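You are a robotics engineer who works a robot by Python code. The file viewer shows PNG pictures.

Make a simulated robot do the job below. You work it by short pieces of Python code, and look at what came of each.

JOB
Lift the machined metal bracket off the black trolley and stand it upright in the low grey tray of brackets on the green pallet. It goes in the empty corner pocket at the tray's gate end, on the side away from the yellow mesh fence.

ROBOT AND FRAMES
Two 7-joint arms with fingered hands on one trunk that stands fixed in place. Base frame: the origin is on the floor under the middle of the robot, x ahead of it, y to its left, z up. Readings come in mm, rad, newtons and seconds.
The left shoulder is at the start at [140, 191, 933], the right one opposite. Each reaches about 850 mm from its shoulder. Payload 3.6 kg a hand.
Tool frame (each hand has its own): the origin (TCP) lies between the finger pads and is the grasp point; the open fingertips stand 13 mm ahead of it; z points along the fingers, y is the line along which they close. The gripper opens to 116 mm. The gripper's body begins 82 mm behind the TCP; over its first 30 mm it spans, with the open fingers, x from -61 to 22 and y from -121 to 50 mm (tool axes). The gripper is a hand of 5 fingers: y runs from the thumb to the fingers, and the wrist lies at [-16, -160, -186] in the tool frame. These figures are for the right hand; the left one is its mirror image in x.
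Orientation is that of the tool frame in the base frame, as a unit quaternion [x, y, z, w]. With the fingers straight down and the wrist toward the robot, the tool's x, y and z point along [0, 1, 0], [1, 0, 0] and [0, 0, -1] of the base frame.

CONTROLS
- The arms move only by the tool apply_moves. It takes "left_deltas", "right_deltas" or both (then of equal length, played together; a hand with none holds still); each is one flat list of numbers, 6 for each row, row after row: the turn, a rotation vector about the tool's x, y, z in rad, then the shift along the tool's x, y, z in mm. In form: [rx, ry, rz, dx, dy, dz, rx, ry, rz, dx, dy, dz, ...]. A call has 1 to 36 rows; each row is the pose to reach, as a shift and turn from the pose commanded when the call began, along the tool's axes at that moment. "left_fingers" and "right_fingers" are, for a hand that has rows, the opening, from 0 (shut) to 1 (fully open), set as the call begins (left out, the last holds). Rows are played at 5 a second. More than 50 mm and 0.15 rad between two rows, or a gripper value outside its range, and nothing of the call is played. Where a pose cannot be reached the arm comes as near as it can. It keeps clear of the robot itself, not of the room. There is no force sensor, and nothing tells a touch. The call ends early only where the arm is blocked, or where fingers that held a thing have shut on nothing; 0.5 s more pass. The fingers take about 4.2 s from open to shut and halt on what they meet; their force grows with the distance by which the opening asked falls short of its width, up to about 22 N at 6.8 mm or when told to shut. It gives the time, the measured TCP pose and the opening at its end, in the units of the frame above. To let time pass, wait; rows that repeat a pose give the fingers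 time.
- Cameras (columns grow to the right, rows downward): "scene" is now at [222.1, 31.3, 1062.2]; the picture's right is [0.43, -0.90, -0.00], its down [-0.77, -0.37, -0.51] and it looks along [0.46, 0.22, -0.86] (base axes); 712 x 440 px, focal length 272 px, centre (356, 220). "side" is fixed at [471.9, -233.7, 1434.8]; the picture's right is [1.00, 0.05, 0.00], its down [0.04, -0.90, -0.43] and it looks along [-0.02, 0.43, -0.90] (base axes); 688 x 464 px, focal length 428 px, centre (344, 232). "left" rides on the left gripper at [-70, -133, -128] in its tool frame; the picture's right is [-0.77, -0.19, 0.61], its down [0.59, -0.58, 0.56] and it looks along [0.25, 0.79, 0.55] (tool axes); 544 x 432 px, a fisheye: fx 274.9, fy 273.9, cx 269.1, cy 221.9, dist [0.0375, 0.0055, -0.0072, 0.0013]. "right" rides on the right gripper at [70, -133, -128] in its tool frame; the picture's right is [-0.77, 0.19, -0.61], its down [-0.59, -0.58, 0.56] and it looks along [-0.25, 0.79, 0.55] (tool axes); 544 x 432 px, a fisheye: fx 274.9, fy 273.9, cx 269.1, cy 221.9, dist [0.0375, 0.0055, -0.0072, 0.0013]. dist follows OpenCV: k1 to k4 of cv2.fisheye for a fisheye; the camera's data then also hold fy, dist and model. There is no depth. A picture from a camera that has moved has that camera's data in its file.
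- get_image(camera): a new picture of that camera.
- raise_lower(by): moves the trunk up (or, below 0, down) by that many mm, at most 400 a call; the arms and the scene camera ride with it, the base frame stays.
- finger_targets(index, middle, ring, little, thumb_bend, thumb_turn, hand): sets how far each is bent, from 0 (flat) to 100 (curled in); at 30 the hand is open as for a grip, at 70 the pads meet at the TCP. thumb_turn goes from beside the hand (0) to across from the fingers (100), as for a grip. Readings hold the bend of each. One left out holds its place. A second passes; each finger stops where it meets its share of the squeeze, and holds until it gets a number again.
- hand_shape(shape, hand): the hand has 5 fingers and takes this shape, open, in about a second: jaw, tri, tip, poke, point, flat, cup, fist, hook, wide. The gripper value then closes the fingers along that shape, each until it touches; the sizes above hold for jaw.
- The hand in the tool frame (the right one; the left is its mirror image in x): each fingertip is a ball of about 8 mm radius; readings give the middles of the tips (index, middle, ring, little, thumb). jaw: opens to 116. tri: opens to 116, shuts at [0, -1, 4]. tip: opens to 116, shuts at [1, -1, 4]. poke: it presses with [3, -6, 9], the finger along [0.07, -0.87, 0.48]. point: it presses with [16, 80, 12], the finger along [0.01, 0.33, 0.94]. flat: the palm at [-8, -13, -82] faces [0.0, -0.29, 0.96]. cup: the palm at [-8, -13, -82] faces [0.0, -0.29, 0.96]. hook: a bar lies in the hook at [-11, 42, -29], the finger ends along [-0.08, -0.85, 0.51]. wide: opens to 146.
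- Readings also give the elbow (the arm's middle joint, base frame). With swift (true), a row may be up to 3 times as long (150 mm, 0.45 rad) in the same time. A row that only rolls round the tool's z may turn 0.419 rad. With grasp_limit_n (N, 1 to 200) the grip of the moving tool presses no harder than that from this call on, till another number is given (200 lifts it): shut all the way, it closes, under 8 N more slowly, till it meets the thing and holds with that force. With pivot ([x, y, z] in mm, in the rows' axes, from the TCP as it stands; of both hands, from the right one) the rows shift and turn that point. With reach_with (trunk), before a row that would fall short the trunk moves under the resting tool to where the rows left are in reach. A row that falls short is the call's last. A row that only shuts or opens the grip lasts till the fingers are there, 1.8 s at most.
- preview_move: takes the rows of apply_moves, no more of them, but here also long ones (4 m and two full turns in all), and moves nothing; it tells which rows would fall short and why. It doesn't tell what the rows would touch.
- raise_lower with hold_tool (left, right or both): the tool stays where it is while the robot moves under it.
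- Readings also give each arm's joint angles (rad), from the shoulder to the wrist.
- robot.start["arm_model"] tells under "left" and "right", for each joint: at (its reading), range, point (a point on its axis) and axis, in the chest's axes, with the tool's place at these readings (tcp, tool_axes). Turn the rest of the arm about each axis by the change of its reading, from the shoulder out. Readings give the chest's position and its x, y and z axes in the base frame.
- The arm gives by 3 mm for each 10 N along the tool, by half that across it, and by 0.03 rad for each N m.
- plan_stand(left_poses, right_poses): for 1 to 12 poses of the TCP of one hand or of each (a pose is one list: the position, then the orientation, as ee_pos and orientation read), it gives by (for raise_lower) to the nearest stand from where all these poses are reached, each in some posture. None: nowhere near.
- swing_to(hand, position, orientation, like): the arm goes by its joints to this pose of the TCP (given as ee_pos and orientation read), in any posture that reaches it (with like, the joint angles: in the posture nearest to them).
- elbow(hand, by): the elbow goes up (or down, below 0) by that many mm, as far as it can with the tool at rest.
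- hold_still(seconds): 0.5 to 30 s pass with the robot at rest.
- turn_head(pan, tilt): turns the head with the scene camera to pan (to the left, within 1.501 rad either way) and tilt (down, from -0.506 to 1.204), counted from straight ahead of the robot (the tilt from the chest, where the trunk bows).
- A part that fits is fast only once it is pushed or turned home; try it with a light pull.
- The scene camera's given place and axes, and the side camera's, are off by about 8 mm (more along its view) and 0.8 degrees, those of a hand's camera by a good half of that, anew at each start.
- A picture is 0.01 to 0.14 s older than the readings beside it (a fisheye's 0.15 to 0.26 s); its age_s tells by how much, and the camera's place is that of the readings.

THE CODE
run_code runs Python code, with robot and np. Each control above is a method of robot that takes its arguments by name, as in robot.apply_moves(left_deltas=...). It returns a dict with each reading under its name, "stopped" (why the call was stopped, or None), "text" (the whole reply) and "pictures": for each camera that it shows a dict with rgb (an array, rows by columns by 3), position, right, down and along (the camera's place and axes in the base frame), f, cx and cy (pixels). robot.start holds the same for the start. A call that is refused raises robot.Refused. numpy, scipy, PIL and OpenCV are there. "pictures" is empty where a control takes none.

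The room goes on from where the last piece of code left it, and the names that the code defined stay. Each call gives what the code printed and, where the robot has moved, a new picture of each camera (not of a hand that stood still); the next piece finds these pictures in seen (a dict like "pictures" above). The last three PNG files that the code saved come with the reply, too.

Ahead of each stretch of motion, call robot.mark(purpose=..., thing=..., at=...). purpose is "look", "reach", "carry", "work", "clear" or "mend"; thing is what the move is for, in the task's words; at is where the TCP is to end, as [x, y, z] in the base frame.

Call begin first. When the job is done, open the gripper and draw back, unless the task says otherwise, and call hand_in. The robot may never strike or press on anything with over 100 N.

Request:
begin()

```text
The code runs in /workdir/runs/start0.
time: 0.0
left_ee_pos: [592.0, 21.5, 522.5]
left_orientation: [0.707, 0.707, 0.0, 0.0]
left_gripper_width: 115.8
left_shape: jaw
left_bend: [30.0, 30.0, 30.0, 30.0, 30.0, 98.0]
left_fingertips: [[-8.2, 65.9, 5.0], [10.2, 65.7, 3.9], [27.9, 66.2, -0.4], [43.7, 65.5, -20.2], [0.1, -67.1, 3.5]]
left_joint angles: [0.658, 0.349, -0.654, 1.888, -0.215, -1.344, 0.909]
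left_elbow: [255.3, 257.5, 649.1]
right_ee_pos: [392.7, -374.8, 530.0]
right_orientation: [0.707, 0.707, 0.0, 0.001]
right_gripper_width: 115.8
right_shape: jaw
right_bend: [30.0, 30.0, 30.0, 30.0, 30.0, 98.0]
right_fingertips: [[9.3, 65.8, 4.6], [-10.7, 66.4, 3.7], [-28.1, 66.1, 0.3], [-44.5, 65.6, -20.1], [-0.2, -67.0, 4.2]]
right_joint angles: [-0.482, 0.803, 0.264, 2.218, 0.576, -0.548, 0.319]
right_elbow: [-43.7, -420.5, 795.9]
trunk travel left (down, up): [-134.0, 629.0]
chest position: [108.0, -0.6, 940.7]
chest axes: [[0.9322, 0.0001, -0.3619], [0.0, 1.0, 0.0002], [0.3619, -0.0002, 0.9322]]
head pan, tilt: [0.449, 1.031]
at 0 s; pictures: scene, right, left, side
```

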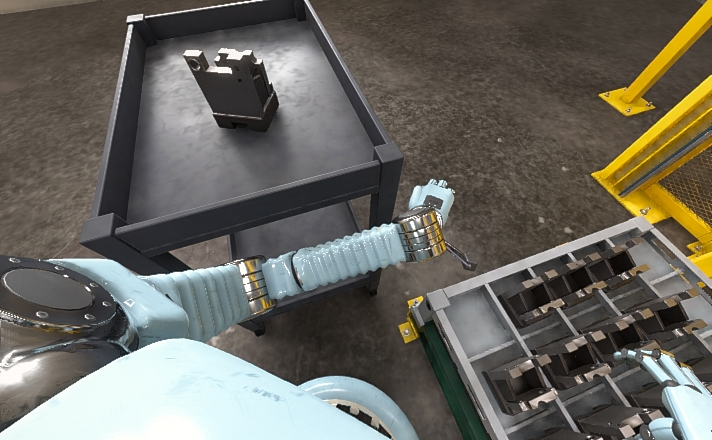

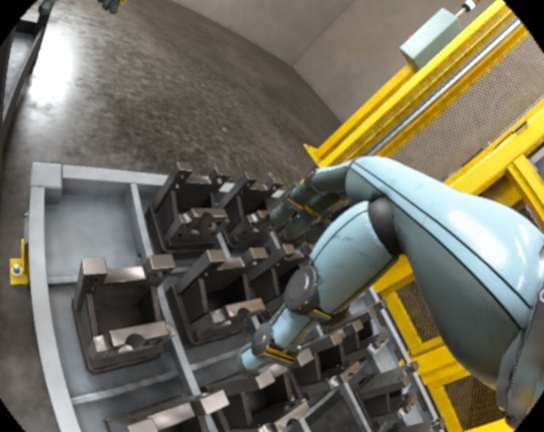

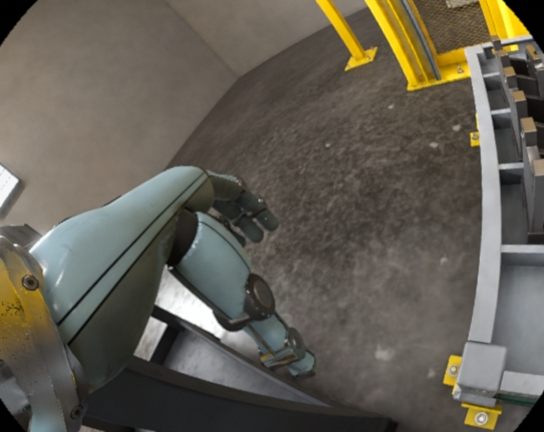

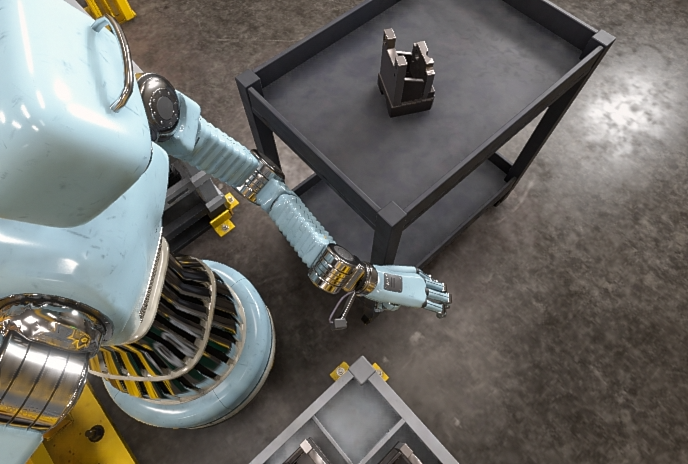

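```python
import numpy as np, cv2
from PIL import Image
S=robot.start
print(S.keys())
for k,p in S['pictures'].items():
    print(k,{a:(b if a!='rgb' else b.shape) for a,b in p.items()})
print(S['arm_model'])
def crop(p,box,sc,name,grid=None):
    im=Image.fromarray(p['rgb']).crop(box)
    im=im.resize((im.width*sc,im.height*sc),Image.LANCZOS)
    im.save(name)
P=S['pictures']
crop(P['scene'],(160,30,310,150),7,'a.png')
crop(P['side'],(350,15,470,130),8,'b.png')
crop(P['scene'],(390,190,712,440),4,'c.png')
```

```text
dict_keys(['stopped', 'text', 'time', 'left_ee_pos', 'left_orientation', 'left_gripper_width', 'left_shape', 'left_bend', 'left_fingertips', 'left_joint angles', 'left_elbow', 'right_ee_pos', 'right_orientation', 'right_gripper_width', 'right_shape', 'right_bend', 'right_fingertips', 'right_joint angles', 'right_elbow', 'trunk travel left (down, up)', 'chest position', 'chest axes', 'head pan, tilt', 'pictures', 'arm_model'])
scene {'position': array([ 222.1,   31.3, 1062.2]), 'right': array([ 4.330e-01, -9.014e-01, -4.000e-04]), 'down': array([-0.7734, -0.3713, -0.5138]), 'along': array([ 0.463 ,  0.2228, -0.8579]), 'f': 271.5, 'cx': 356.0, 'cy': 220.0, 'age_s': 0.047, 'rgb': (440, 712, 3)}
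right {'position': array([ 260.7, -303.1,  657.9]), 'right': array([ 0.1869, -0.7695,  0.6107]), 'down': array([-0.5771, -0.5891, -0.5656]), 'along': array([ 0.795 , -0.2467, -0.5542]), 'f': 274.9, 'cx': 269.1, 'cy': 221.9, 'fy': 273.9, 'dist': array([ 0.0375,  0.0055, -0.0072,  0.0013]), 'model': 'fisheye', 'age_s': 0.178, 'rgb': (432, 544, 3)}
left {'position': array([461.4, -48.7, 649.2]), 'right': array([-0.1855, -0.7685, -0.6124]), 'down': array([-0.5778,  0.5894, -0.5646]), 'along': array([ 0.7948,  0.2491, -0.5533]), 'f': 274.9, 'cx': 269.1, 'cy': 221.9, 'fy': 273.9, 'dist': array([ 0.0375,  0.0055, -0.0072,  0.0013]), 'model': 'fisheye', 'age_s': 0.214, 'rgb': (432, 544, 3)}
side {'position': array([ 471.9, -233.7, 1434.8]), 'right': array([0.9988, 0.0483, 0.    ]), 'down': array([ 0.0436, -0.9017, -0.4301]), 'along': array([-0.0208,  0.4296, -0.9028]), 'f': 428.2, 'cx': 344.0, 'cy': 232.0, 'age_s': 0.045, 'rgb': (464, 688, 3)}
{'left': {'at': [0.65747, 0.34976, -0.65415, 1.88862, -0.21537, -1.34373, 0.90949], 'range': [[-1.15192, 2.96706], [-0.40143, 2.56563], [-2.56563, 2.56563], [0.03491, 2.51327], [-2.86234, 2.86234], [-2.00713, 2.00713], [-3.00197, 3.00197]], 'point': [[19.7, 124.8, 0.0], [32.0, 191.6, 4.0], [89.1, 217.9, -65.3], [241.3, 258.3, -219.4], [303.2, 188.7, -193.3], [386.1, 38.2, -99.4], [437.5, 38.2, -118.9]], 'axis': [[0.0, -0.9554, -0.2953], [0.7913, -0.1805, 0.5841], [-0.6106, -0.2809, 0.7404], [-0.4574, -0.6382, -0.6193], [-0.4233, 0.7687, -0.4795], [-0.2797, -0.6143, -0.7379], [-0.9349, -0.0006, 0.3549]], 'slides': [False, False, False, False, False, False, False], 'tcp': [602.7, 22.1, -215.2], 'tool_axes': [[-0.0007, 1.0, 0.0001], [0.9323, 0.0006, 0.3618], [0.3618, 0.0003, -0.9323]]}, 'right': {'at': [-0.48171, 0.8032, 0.26267, 2.21884, 0.57526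, -0.54821, 0.3187], 'range': [[-1.15192, 2.96706], [-0.40143, 2.56563], [-2.56563, 2.56563], [0.03491, 2.51327], [-2.86234, 2.86234], [-2.00713, 2.00713], [-3.00197, 3.00197]], 'point': [[19.6, -124.4, 0.1], [10.3, -191.7, 2.3], [-27.7, -256.3, -53.8], [-89.6, -416.3, -192.1], [6.7, -422.8, -195.8], [197.4, -390.7, -164.6], [248.8, -390.7, -184.1]], 'axis': [[-0.0002, -0.9553, 0.2957], [-0.8863, 0.1371, 0.4424], [-0.4058, -0.6902, -0.5991], [-0.0146, -0.6505, 0.7593], [0.9735, 0.164, 0.1593], [0.1119, -0.9493, 0.2938], [0.9348, 0.0002, -0.3553]], 'slides': [False, False, False, False, False, False, False], 'tcp': [414.0, -374.5, -280.5], 'tool_axes': [[-0.0006, 1.0, -0.0009], [0.9324, 0.0008, 0.3615], [0.3615, -0.0007, -0.9324]]}}
at 0 s; pictures: a.png, b.png, c.png
```

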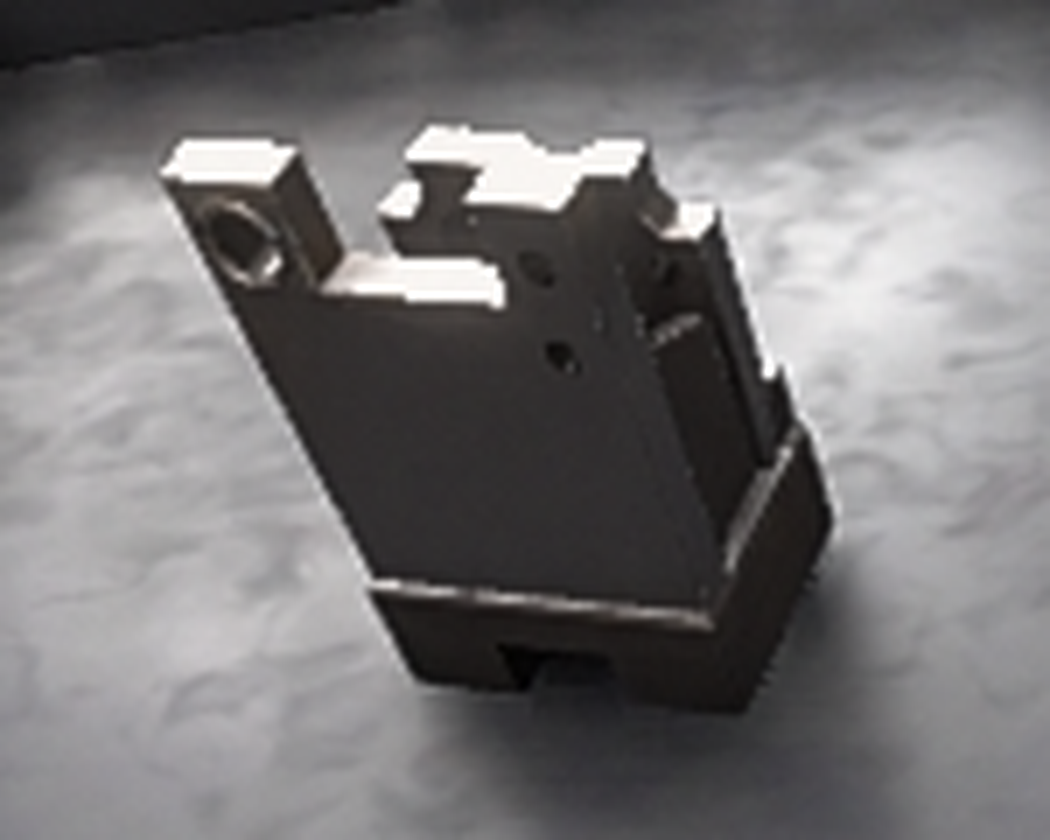

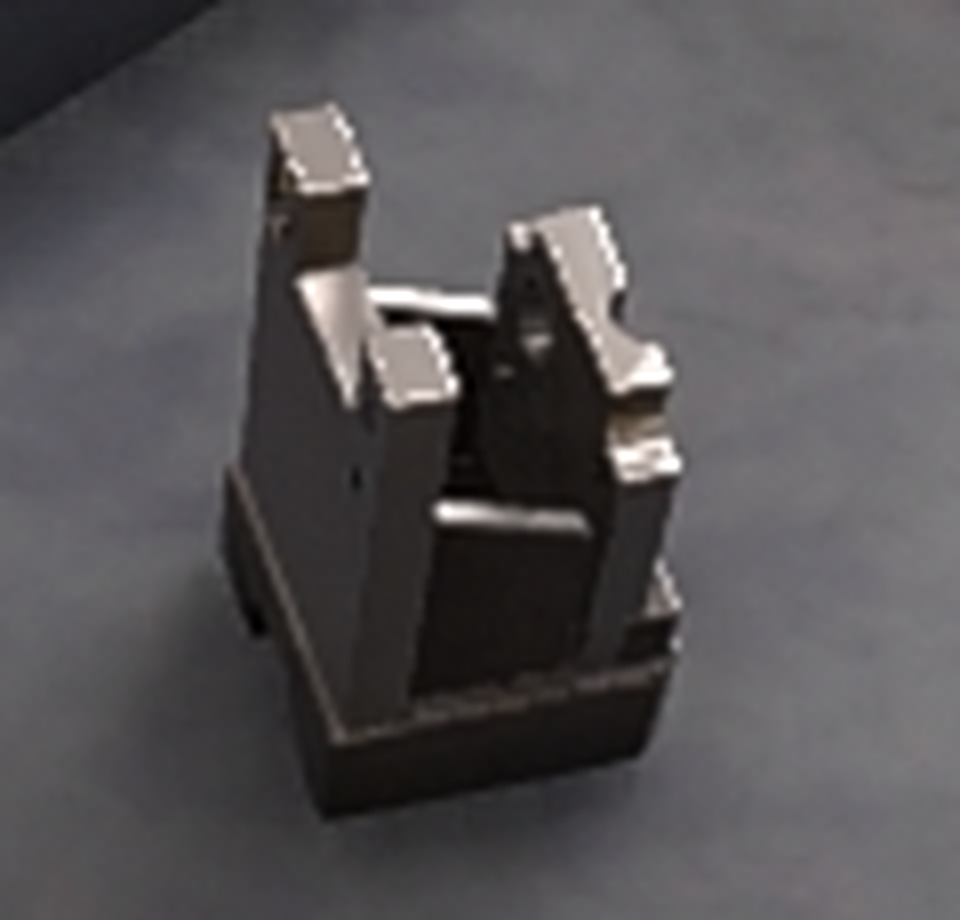

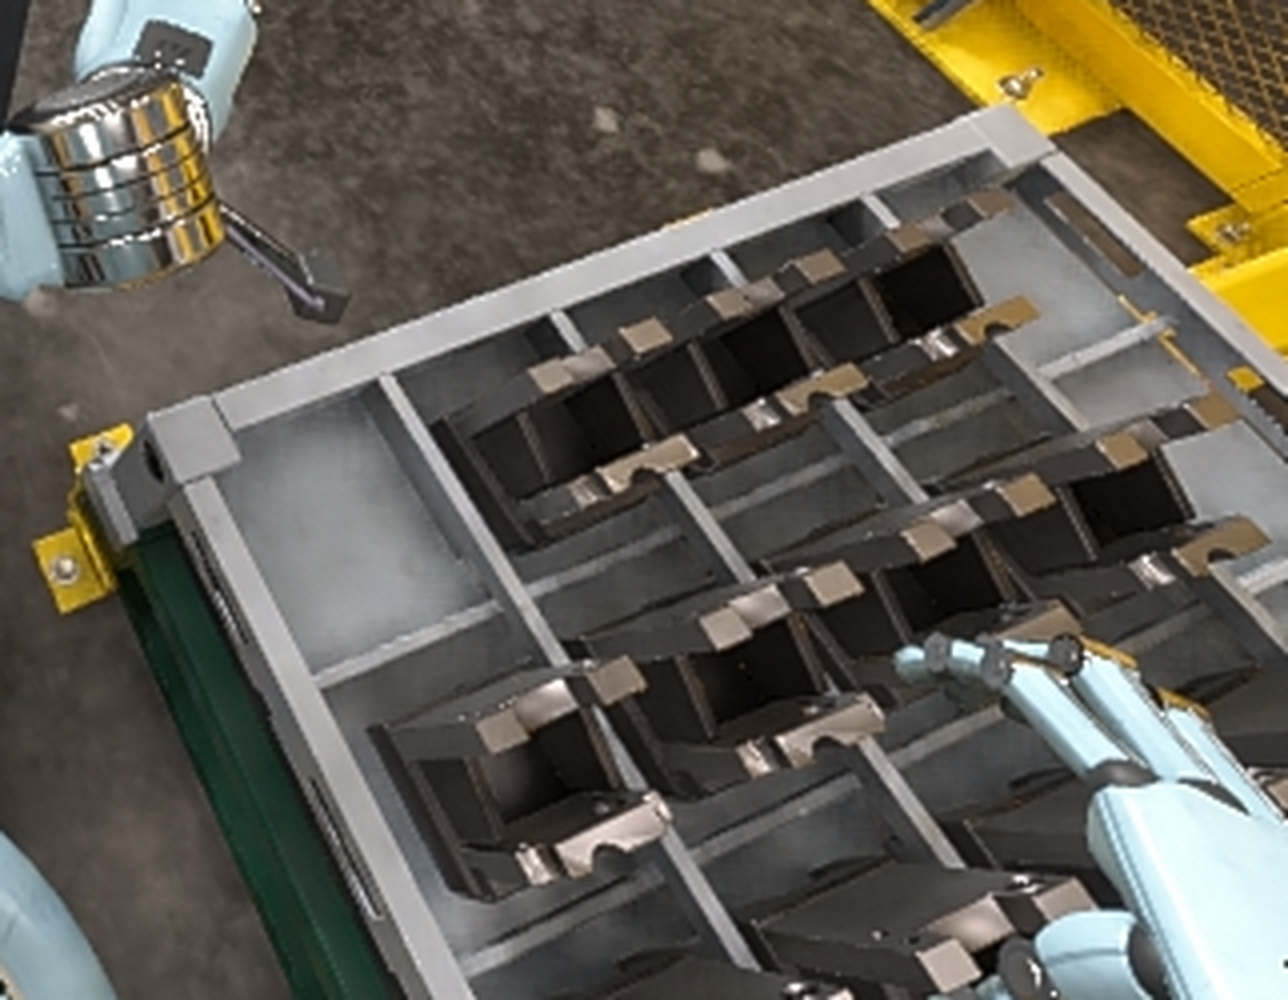

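```python
from scipy.spatial.transform import Rotation as Rot
np.set_printoptions(precision=1,suppress=True)
def ray(p,u,v):
    if p.get('model')=='fisheye':
        K=np.array([[p['f'],0,p['cx']],[0,p['fy'],p['cy']],[0,0,1.]])
        xy=cv2.fisheye.undistortPoints(np.array([[[u,v]]],float),K,np.array(p['dist'],float))[0,0]
    else: xy=[(u-p['cx'])/p['f'],(v-p['cy'])/p['f']]
    d=xy[0]*np.array(p['right'])+xy[1]*np.array(p['down'])+np.array(p['along'])
    return np.array(p['position'],float),d/np.linalg.norm(d)
def proj(p,X):
    X=np.atleast_2d(np.array(X,float))-p['position']
    c=np.stack([X@p['right'],X@p['down'],X@p['along']],1)
    if p.get('model')=='fisheye':
        r=np.hypot(c[:,0],c[:,1]);th=np.arctan2(r,c[:,2]);k=p['dist']
        td=th*(1+k[0]*th**2+k[1]*th**4+k[2]*th**6+k[3]*th**8)
        return np.stack([p['cx']+p['f']*td*c[:,0]/r,p['cy']+p['fy']*td*c[:,1]/r],1)
    return np.stack([p['cx']+p['f']*c[:,0]/c[:,2],p['cy']+p['f']*c[:,1]/c[:,2]],1)
def tri(*obs):
    A=np.zeros((3,3));b=np.zeros(3);rs=[]
    for p,u,v in obs:
        o,d=ray(p,u,v);M=np.eye(3)-np.outer(d,d);A+=M;b+=M@o;rs.append((o,M))
    X=np.linalg.solve(A,b)
    return X,[round(float(np.linalg.norm(M@(X-o))),1) for o,M in rs]
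def onz(p,u,v,z):
    o,d=ray(p,u,v);return o+d*(z-o[2])/d[2]
sc=lambda x,y:(P['scene'],160+x/7,30+y/7)
sd=lambda x,y:(P['side'],350+x/8,15+y/8)
for n,a,b in [('ear1 outer far',(163,178),(272,120)),('ear1 inner far',(183,142),(333,104)),('ear1 inner near',(298,148),(368,182)),('ear1 outer near',(270,186),(302,192)),
  ('ear2 outer near',(560,209),(391,405)),('base top near-left',(712,626),(335,742)),('base bottom near-left',(745,712),(327,820)),('base bottom near right',(835,525),(640,757)),('base top near right',(803,428),(675,660)),('base top far left',(368,587),(226,467)),('plate2 near outer',(645,142),(670,380))]:
    print(n,*tri(sc(*a),sd(*b)))
crop(P['side'],(240,340,470,464),6,'a.png')
crop(P['right'],(0,130,300,432),4,'b.png')
crop(P['left'],(400,20,544,432),3,'c.png')
```

```text
ear1 outer far [520.7 507.9 818.2] [10.5, 10.5]
ear1 inner far [536.2 516.3 817.2] [10.1, 10.1]
ear1 inner near [544.5 486.2 818.9] [10.2, 10.2]
ear1 outer near [528.1 480.5 819.4] [10.7, 10.7]
ear2 outer near [548.8 408.6 820.5] [9.9, 9.9]
base top near-left [545.4 403.7 707.6] [10.3, 10.3]
base bottom near-left [546.  403.2 676.7] [10.4, 10.4]
base bottom near right [634.8 432.5 673.1] [10.9, 10.9]
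base top near right [639.6 439.9 702.8] [11.6, 11.6]
base top far left [515.8 503.8 706.8] [10.0, 10.0]
plate2 near outer [622.8 450.8 792.2] [10.0, 10.0]
at 0 s; pictures: a.png, b.png, c.png
```

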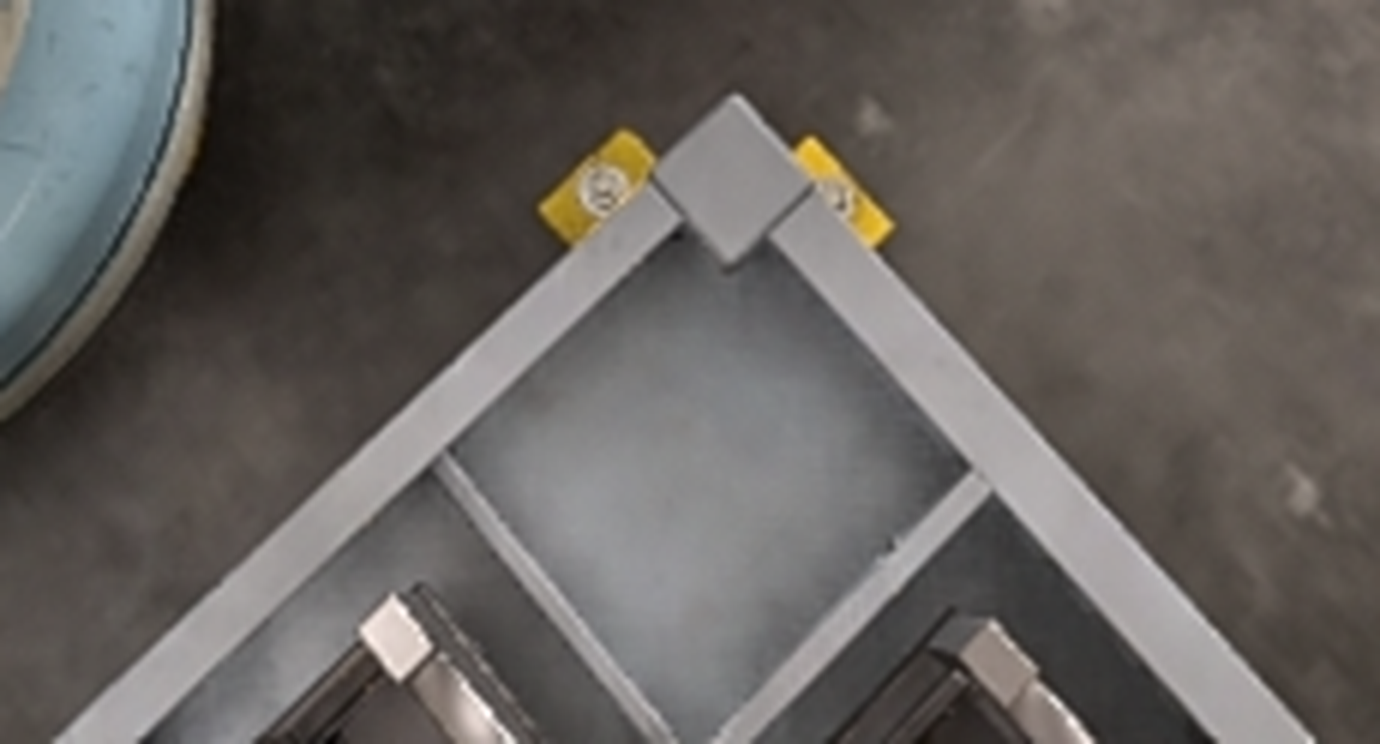

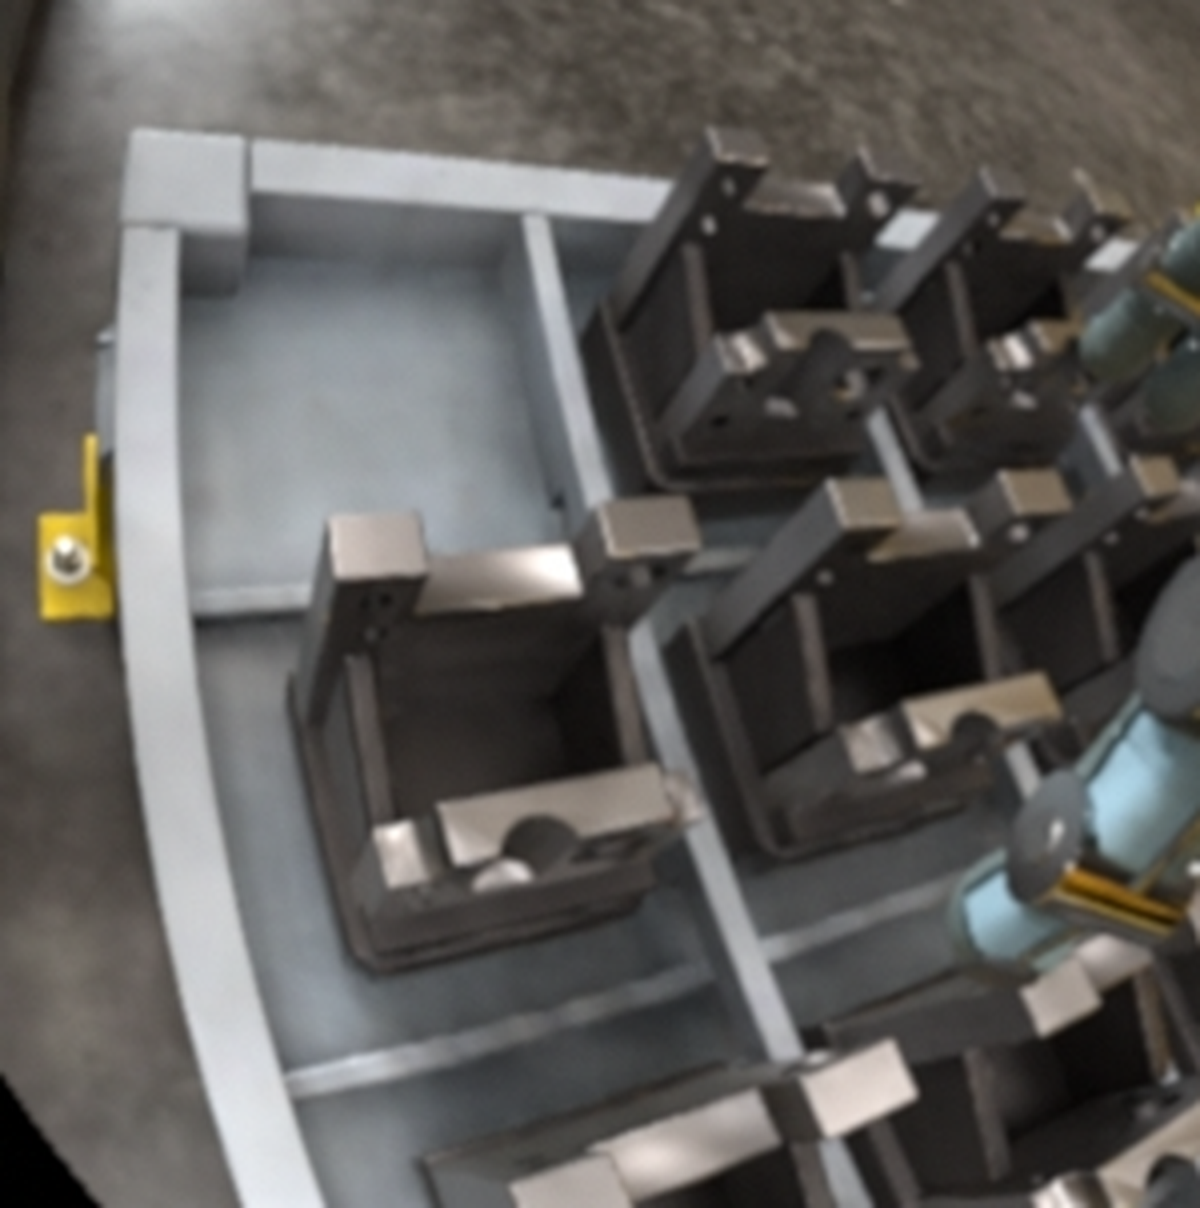

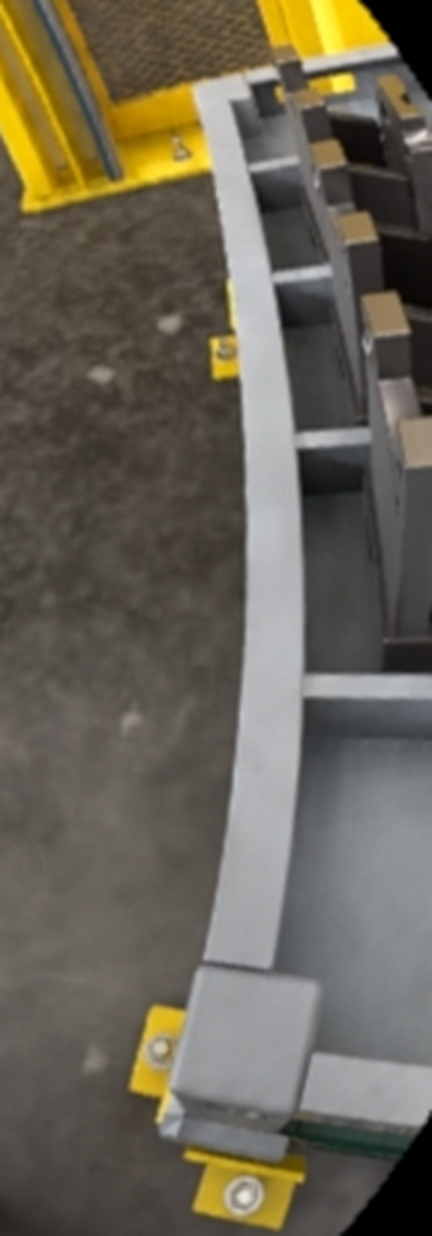

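```python
from PIL import ImageDraw
def pose(r,h): return np.array(r[h+'_ee_pos'],float),Rot.from_quat(r[h+'_orientation']).as_matrix()
def tips(r,h):
    t,R=pose(r,h);return t+np.array(r[h+'_fingertips'])@R.T
def cropi(p,box,s,pts=None,gamma=1.0,lines=None):
    a=p['rgb']
    if gamma!=1: a=(255*(a/255.)**gamma).astype(np.uint8)
    im=Image.fromarray(a).crop(box); im=im.resize((im.width*s,im.height*s),Image.BICUBIC)
    d=ImageDraw.Draw(im)
    if pts is not None:
        for u,v in proj(p,pts):
            x,y=(u-box[0])*s,(v-box[1])*s; d.ellipse((x-3,y-3,x+3,y+3),outline='red')
    if lines is not None:
        for A,B in lines:
            q=proj(p,np.linspace(A,B,8)); d.line([tuple((w-box[:2])*s) for w in q],fill='lime',width=1)
    return im
def hcat(ims,name):
    W=sum(i.width for i in ims);H=max(i.height for i in ims);o=Image.new('RGB',(W,H));x=0
    for i in ims:o.paste(i,(x,0));x+=i.width
    o.save(name)
T=np.vstack([tips(S,'left'),tips(S,'right')])
cropi(P['scene'],(60,0,480,290),3,T,0.7).save('a.png')
cropi(P['side'],(220,0,640,340),3,T,0.7).save('b.png')
hcat([cropi(P['left'],(150,140,350,400),3,T,0.7),cropi(P['right'],(200,140,400,400),3,T,0.7)],'c.png')
```

```text
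at 0 s; pictures: a.png, b.png, c.png
```

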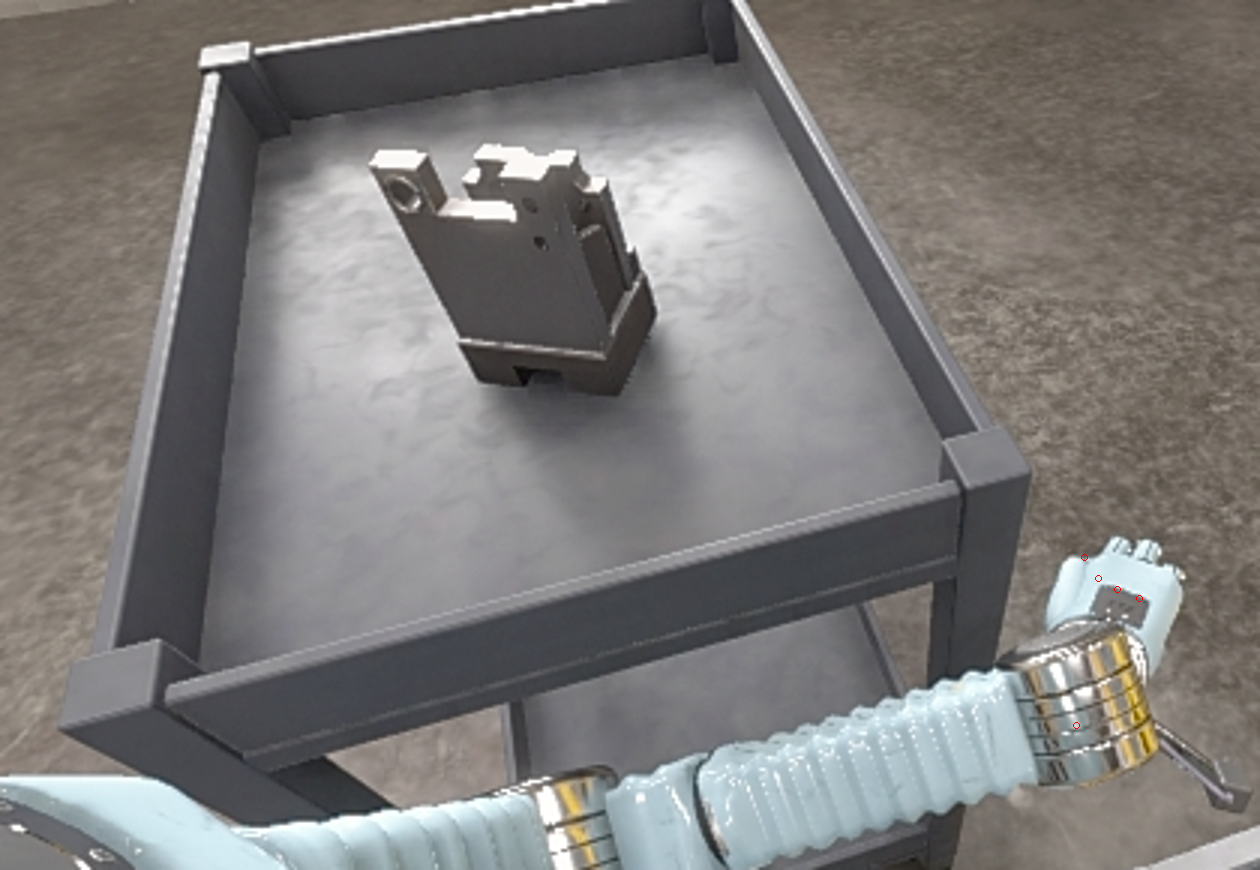

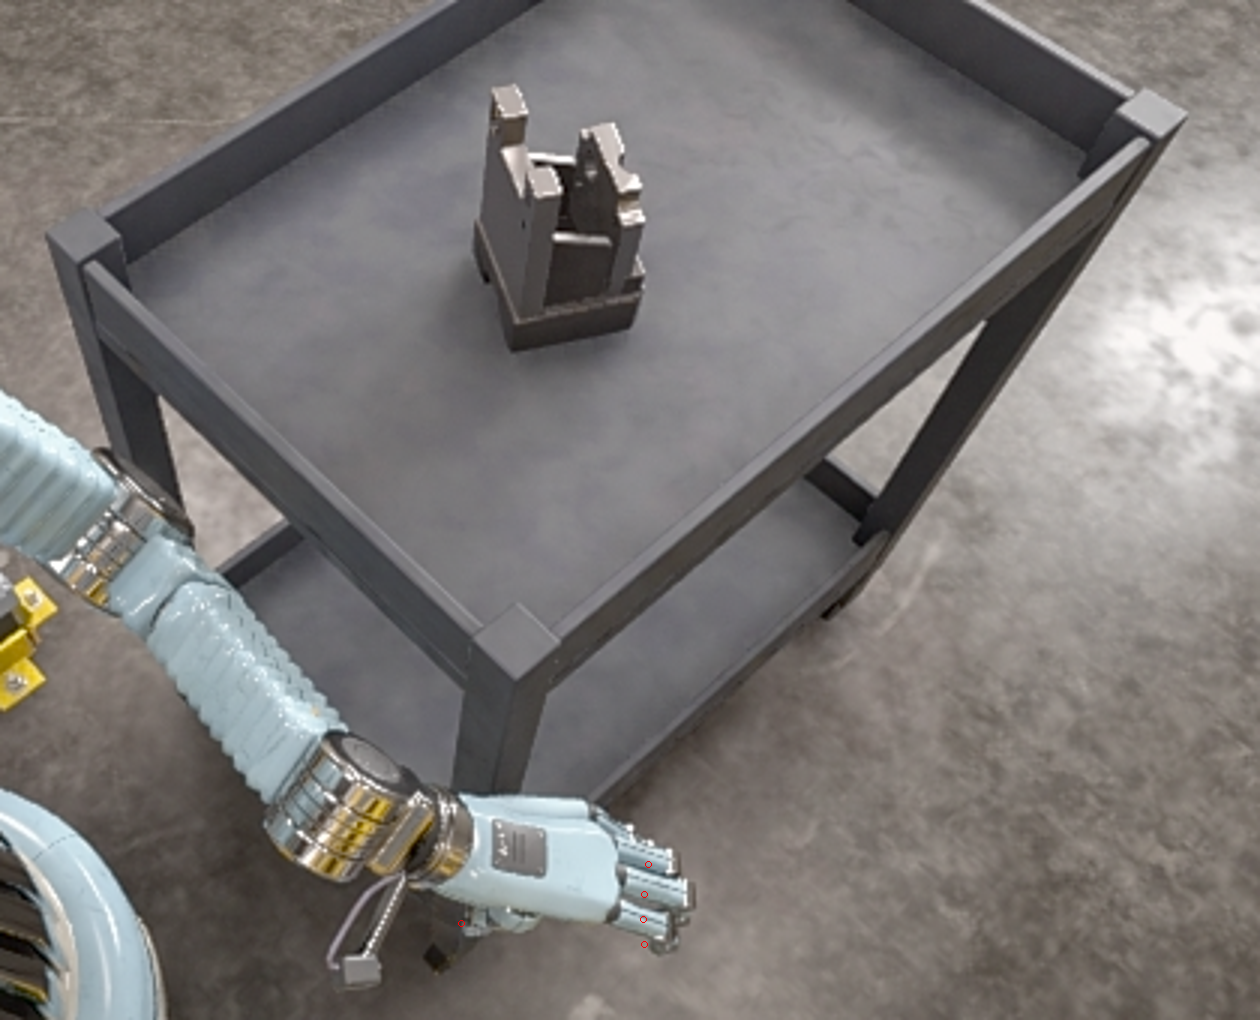

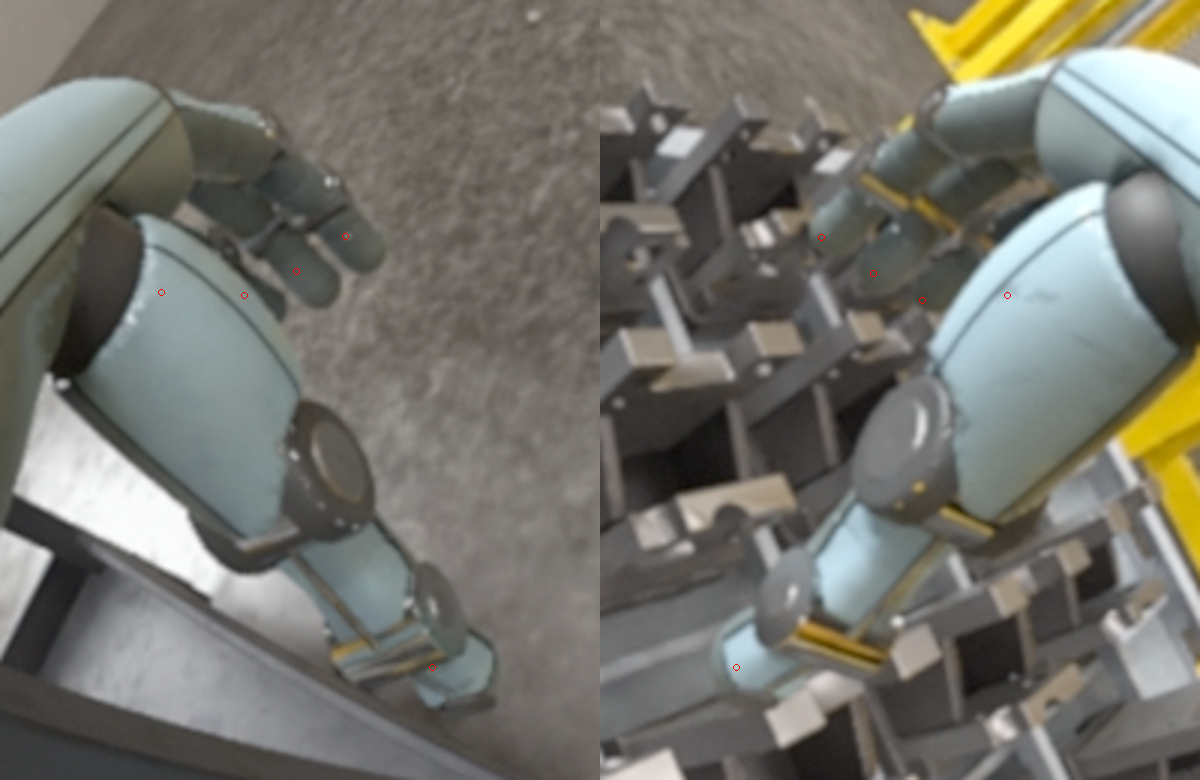

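```python
from scipy.optimize import least_squares
def C(cam,x0,y0,s): return lambda x,y:(cam,x0+x/s,y0+y/s)
sT=C('side',240,340,6); cT=C('scene',390,190,4); rT=C('right',0,130,4); lT=C('left',400,20,3)
cB=C('scene',160,30,7); sB=C('side',350,15,8); cR=C('scene',60,0,3); sR=C('side',220,0,3)
lF=C('left',150,140,3); rF=C('right',200,140,3)
F={
'postN':[sT(735,93),cT(147,412),rT(133,130),lT(172,1092)],
'postE':[sT(813,185),cT(212,396),rT(247,138),lT(200,966)],
'postS':[sT(730,268),cT(241,459),rT(245,232),lT(320,980)],
'postW':[sT(652,177),cT(177,483),rT(122,222),lT(295,1108)],
'boltW':[sT(603,188),cT(65,570),rT(68,560),lT(243,1195)],
'boltE':[sT(833,198),cT(106,447),lT(160,1050)],
'plW1':[sT(623,128),cT(34,541),rT(40,516),lT(194,1210)],
'plW2':[sT(538,208),cT(59,613),rT(42,618),lT(282,1229)],
'plE1':[sT(810,137),cT(71,441),lT(130,1090)],
'plE2':[sT(896,226),cT(130,425),lT(152,1006)],
'spot0':[sT(872,115),cT(70,410),lT(94,1058)],
'spot1':[sT(1300,492),lT(131,719)],
'spot2':[cT(605,120),lT(101,374)],
'spot3':[cT(710,160),lT(169,323)],
'div1':[sT(443,460),cT(320,682),rT(192,602)],
'div2':[sT(982,480),cT(385,378),rT(535,215),lT(304,686)],
'div3':[cT(558,314),lT(297,439)],
'div4':[cT(718,252),lT(274,277)],
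'earW':[sT(396,637),cT(502,731),rT(376,546)],
'earW2':[cT(615,680),rT(648,526)],
'earE':[sT(997,660),cT(552,376),rT(737,146)],
'earE2':[cT(645,336),lT(385,314)],
'farpost':[cT(1008,103),lT(194,84)],
'fencefoot':[('scene',591,174),lT(22,210)],
'e1of':[cB(163,178),sB(272,120)],'e1if':[cB(183,142),sB(333,104)],'e1in':[cB(298,148),sB(368,182)],'e1on':[cB(270,186),sB(302,192)],
'e2on':[cB(560,209),sB(391,405)],'btnl':[cB(712,626),sB(335,742)],'bbnl':[cB(745,712),sB(327,820)],'bbnr':[cB(835,525),sB(640,757)],'btnr':[cB(803,428),sB(675,660)],'btfl':[cB(368,587),sB(226,467)],'p2no':[cB(645,142),sB(670,380)],
'trA1':[cR(1030,470),sR(515,680)],'trA2':[cR(1001,427),sR(559,643)],'trA3':[cR(943,440),sR(517,603)],'trA4':[cR(965,487),sR(472,638)],
'trB1':[cR(59,727),sR(47,236)],'trB2':[cR(76,660),sR(92,208)],'trB3':[cR(162,639),sR(121,236)],'trB4':[cR(154,704),sR(76,263)],
}
TL,TR=tips(S,'left'),tips(S,'right')
KN=[(TL[0],lF(362,250),1.5),(TL[1],lF(316,285),1.5),(TL[4],lF(458,672),2.5),(TR[0],rF(236,238),1.5),(TR[1],rF(282,272),2),(TR[4],rF(152,660),2.5),
    (P['left']['position']-8*P['left']['along'],sR(362,970),3),(P['left']['position']-8*P['left']['along'],cR(1228,795),3)]
cams=['scene','side','left','right']
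def adj(p,x):
    q=dict(p);M=np.stack([p['right'],p['down'],p['along']],1)
    q['position']=np.array(p['position'])+M@x[3:6];M=M@Rot.from_rotvec(x[:3]).as_matrix()
    q['right'],q['down'],q['along']=M.T;return q
names=list(F)
X0=np.array([tri(*[(P[c],u,v) for c,u,v in F[n]])[0] for n in names])
def res(x):
    Q={c:adj(P[c],x[6*i:6*i+6]) for i,c in enumerate(cams)}
    X=dict(zip(names,x[24:].reshape(-1,3)));r=[]
    for n in names:
        for c,u,v in F[n]: r+=list((proj(Q[c],X[n])[0]-[u,v])/0.6)
    for Xk,(c,u,v),s in KN: r+=list((proj(Q[c],Xk)[0]-[u,v])/s)
    for i,c in enumerate(cams):
        k=1 if i<2 else .55
        r+=list(x[6*i:6*i+3]/(np.radians(.55)*k))+list(x[6*i+3:6*i+6]/(np.array([5,5,8])*k))
    for n in ['spot0','spot1','spot2','spot3']: r.append(X[n][2]/2)
    for g in (['postN','postE','postS','postW','farpost'],['trA1','trA2','trA3','trA4','trB1','trB2','trB3','trB4'],['div2','div3','div4'],['earW','earW2','earE','earE2'],['e1of','e1if','e1in','e1on','e2on']):
        z=np.array([X[n][2] for n in g]); r+=list((z-z.mean())/.7)
    return np.array(r)
o=least_squares(res,np.r_[np.zeros(24),X0.ravel()],loss='soft_l1',x_scale='jac')
CAL={c:o.x[6*i:6*i+6] for i,c in enumerate(cams)}
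Q={c:adj(P[c],CAL[c]) for c in cams}
cov=np.linalg.inv(o.jac.T@o.jac);sdv=np.sqrt(np.diag(cov))
for c in cams: print(c,np.degrees(CAL[c][:3]).round(2).tolist(),CAL[c][3:])
X=dict(zip(names,o.x[24:].reshape(-1,3)))
for i,n in enumerate(names): print(n,X[n],sdv[24+3*i:27+3*i],[round(float(np.linalg.norm(proj(Q[c],X[n])[0]-[u,v])),1) for c,u,v in F[n]])
for Xk,(c,u,v),s in KN: print(c,proj(Q[c],Xk)[0]-[u,v])
```

```text
scene [0.45, -0.53, 0.02] [-6.1 -2.7 -9.1]
side [-0.14, -0.38, -0.05] [ 0.  -1.4  8.3]
left [0.25, -0.15, 0.31] [-4.4 -2.8 -3.1]
right [-0.18, -0.19, -0.46] [-2.9  0.5  2. ]
postN [502.5 -43.3 297.6] [2.2 1.4 3.1] [0.3, 1.5, 0.7, 0.9]
postE [537.9 -78.1 297.6] [2.2 1.3 3.1] [0.4, 0.7, 0.2, 0.4]
postS [ 503.8 -112.9  297.3] [2.1 1.3 3.1] [0.4, 0.7, 0.4, 0.3]
postW [469.2 -78.7 297.7] [2.  1.3 3.1] [0.3, 1.2, 0.6, 0.5]
boltW [444.  -48.1   5.4] [2.7 2.2 7.3] [0.3, 0.4, 0.1, 0.3]
boltE [565.2 -46.6   5.7] [ 3.3  2.2 10.4] [0.0, 0.2, 0.1]
plW1 [453.2 -15.2   2.4] [2.7 2.3 7.4] [0.4, 0.6, 0.1, 0.1]
plW2 [409.  -59.1   1.2] [2.6 2.2 7.6] [0.1, 0.6, 0.1, 0.3]
plE1 [552.2 -15.1   7.2] [ 3.3  2.3 12.2] [0.3, 1.0, 0.3]
plE2 [598.1 -58.4  -1.1] [ 3.7  2.2 11.6] [0.4, 0.5, 0.3]
spot0 [586.7  -2.7   0.1] [2.7 2.2 2. ] [0.4, 0.2, 0.4]
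spot1 [ 805.3 -176.4    0.2] [3.3 2.4 2. ] [0.3, 0.2]
spot2 [1169.1 -437.6    0. ] [5.4 4.3 2. ] [0.1, 0.1]
spot3 [1163.7 -549.4    0.1] [5.6 4.7 2. ] [0.1, 0.1]
div1 [ 388.4 -194.1  270. ] [2.2 1.8 5.5] [0.7, 3.9, 0.4]
div2 [ 607.7 -189.   296. ] [2.7 1.3 3.3] [0.3, 0.6, 0.6, 0.3]
div3 [ 712.4 -294.7  295.9] [3.6 2.3 3.4] [0.4, 0.2]
div4 [ 817.  -398.8  295.9] [4.5 3.2 3.4] [0.2, 0.2]
earW [ 385.1 -255.6  401.8] [1.9 1.2 2.5] [0.3, 0.2, 0.2]
earW2 [ 437.8 -307.9  401.8] [2.1 1.3 2.5] [0.3, 0.2]
earE [ 599.7 -252.   401.8] [2.7 1.2 2.5] [0.2, 0.2, 0.1]
earE2 [ 653.3 -302.2  401.8] [2.9 2.  2.5] [0.2, 0.1]
farpost [1066.2 -604.8  297.6] [6.8 5.2 3.1] [0.0, 0.0]
fencefoot [1538.7 -618.7   22. ] [24.6 12.9 16.3] [0.2, 0.2]
e1of [510.  497.2 832.8] [3.3 4.7 3.3] [0.1, 0.2]
e1if [524.6 504.6 832.8] [3.3 4.7 3.3] [0.2, 0.2]
e1in [533.6 477.1 832.9] [3.3 4.5 3.3] [0.1, 0.1]
e1on [517.9 471.8 832.9] [3.3 4.6 3.3] [0.3, 0.5]
e2on [539.  403.2 832.8] [3.1 4.1 3.3] [0.1, 0.1]
btnl [536.6 400.5 720.5] [3.1 4.3 3.9] [0.2, 0.2]
bbnl [537.3 400.7 689.6] [3.1 4.3 4.1] [0.2, 0.2]
bbnr [623.6 428.4 687.6] [3.6 4.5 4.1] [0.2, 0.2]
btnr [628.2 435.3 716.8] [3.6 4.8 4.1] [0.5, 0.6]
btfl [505.7 495.4 723.3] [3.3 5.3 4.2] [0.2, 0.3]
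p2no [610.6 443.8 806.2] [3.6 4.5 3.5] [0.2, 0.2]
trA1 [535.3 107.7 747. ] [2.5 2.1 2.9] [0.4, 0.3]
trA2 [560.8 134.2 746.7] [2.6 2.3 2.9] [0.3, 0.4]
trA3 [536.1 159.7 746.9] [2.5 2.4 2.9] [0.2, 0.2]
trA4 [509.2 134.7 746.9] [2.4 2.3 2.9] [0.2, 0.2]
trB1 [201.7 444.3 746.8] [2.8 4.3 2.9] [0.3, 1.1]
trB2 [228.9 470.1 746.7] [2.8 4.5 2.9] [0.3, 0.8]
trB3 [254.7 443.5 746.8] [2.7 4.2 2.9] [0.2, 0.2]
trB4 [228.1 416.3 746.9] [2.7 4.1 2.9] [0.2, 0.6]
left [ 0.3 -0. ]
left [-0.5 -0.4]
left [0.2 1. ]
right [-0.8 -1.6]
right [ 1.3 -0.7]
right [-0.5  2.4]
side [1.6 2.3]
scene [-0.8 -4.7]
at 0 s; pictures: none, as the robot has not moved
```

```python
def Rz(d): return Rot.from_euler('z',d,degrees=True).as_matrix()
def boxl(a0,a1,b0,b1,z0,z1):
    c=np.array([[a,b,z] for a in(a0,a1) for b in(b0,b1) for z in(z0,z1)],float)
    return [(c[i],c[j]) for i in range(8) for j in range(i) if bin(i^j).count('1')==1]
BOX=[(-48,48,-51,51,0,32),(-46,-28.5,-49.5,49.5,32,117),(-46,-28.5,22,49.5,117,144),(-46,-28.5,-49.5,-28,117,144),(16,34.5,-49.5,49.5,32,103),(16,34.5,-32,32,103,117)]
def model(c,ang): return [(c+Rz(ang)@A,c+Rz(ang)@B) for b in BOX for A,B in boxl(*b)]
d=X['e1of']-X['e2on'];print('ang',np.degrees(np.arctan2(d[1],d[0]))-90,np.linalg.norm(d))
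d=X['btfl']-X['btnl'];print('ang',np.degrees(np.arctan2(d[1],d[0]))-90,np.linalg.norm(d))
ANG=17.5
BC=(X['e1of']+X['e2on'])/2+Rz(ANG)@[46,0,-144];print('BC',BC)
hcat([cropi(Q['scene'],(170,35,295,140),6,None,.6,model(BC,ANG)),cropi(Q['side'],(360,20,450,125),6,None,.6,model(BC,ANG))],'a.png')
def nb(e2,e1):
    d=e1-e2;a=np.degrees(np.arctan2(d[1],d[0]))-90;return e2-Rz(a)@[-37.2,-38.5,144],a
NW=nb(X['earW'],X['earW2']);NE=nb(X['earE'],X['earE2']);print(NW,NE)
d=X['farpost']-X['postN'];TA=np.degrees(np.arctan2(d[1],d[0]));print('tray',TA,np.linalg.norm(d))
U=Rz(TA)[:,0];V=Rz(TA-90)[:,0]
tuv=lambda p:np.array([(p-X['postN'])@U,(p-X['postN'])@V,p[2]])
for n in ['postS','div1','div2','div3']:print(n,tuv(X[n]))
print('NW',tuv(NW[0]),'NE',tuv(NE[0]))
for pt,z in [((192,602),270),((288,1083),270),((178,400),296),((400,200),296),((118,400),296),((560,380),296),((580,380),296),((400,262),257),((235,292),257)]:
    c,u,v=rT(*pt);print(pt,tuv(onz(Q[c],u,v,z)))
cropi(Q['right'],(55,150,245,385),5,None,.6,model(*NW)+model(*NE)).save('b.png')
cropi(Q['right'],(135,150,245,265),9,None,.55).save('c.png')
```

```text
ang 17.144094069762957 98.4282582390418
ang 18.01884072787331 99.78000354897142
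BC [568.4 464.  688.8]
(array([ 386.2, -309.1,  257.8]), np.float64(-134.73182255660618)) (array([ 602.4, -305.4,  257.8]), np.float64(-133.14693348819029))
tray -44.88541410944961 795.6610105525209
postS [ 50.1  48.4 297.3]
div1 [ 25.6 187.3 270. ]
div2 [177.4  28.9 296. ]
div3 [326.2  30.  295.9]
NW [105.2 270.4 257.8] NE [255.7 115.2 257.8]
(192, 602) [ 25.3 187.8 270. ]
(288, 1083) [ 25.3 345.9 270. ]
(178, 400) [ 23.7 124.4 296. ]
(400, 200) [116.2  25.5 296. ]
(118, 400) [  2.2 124.5 296. ]
(560, 380) [173.7 115.3 296. ]
(580, 380) [182.5 115.3 296. ]
(400, 262) [124.5  27.  257. ]
(235, 292) [ 49.5  47.3 257. ]
at 0 s; pictures: a.png, b.png, c.png
```

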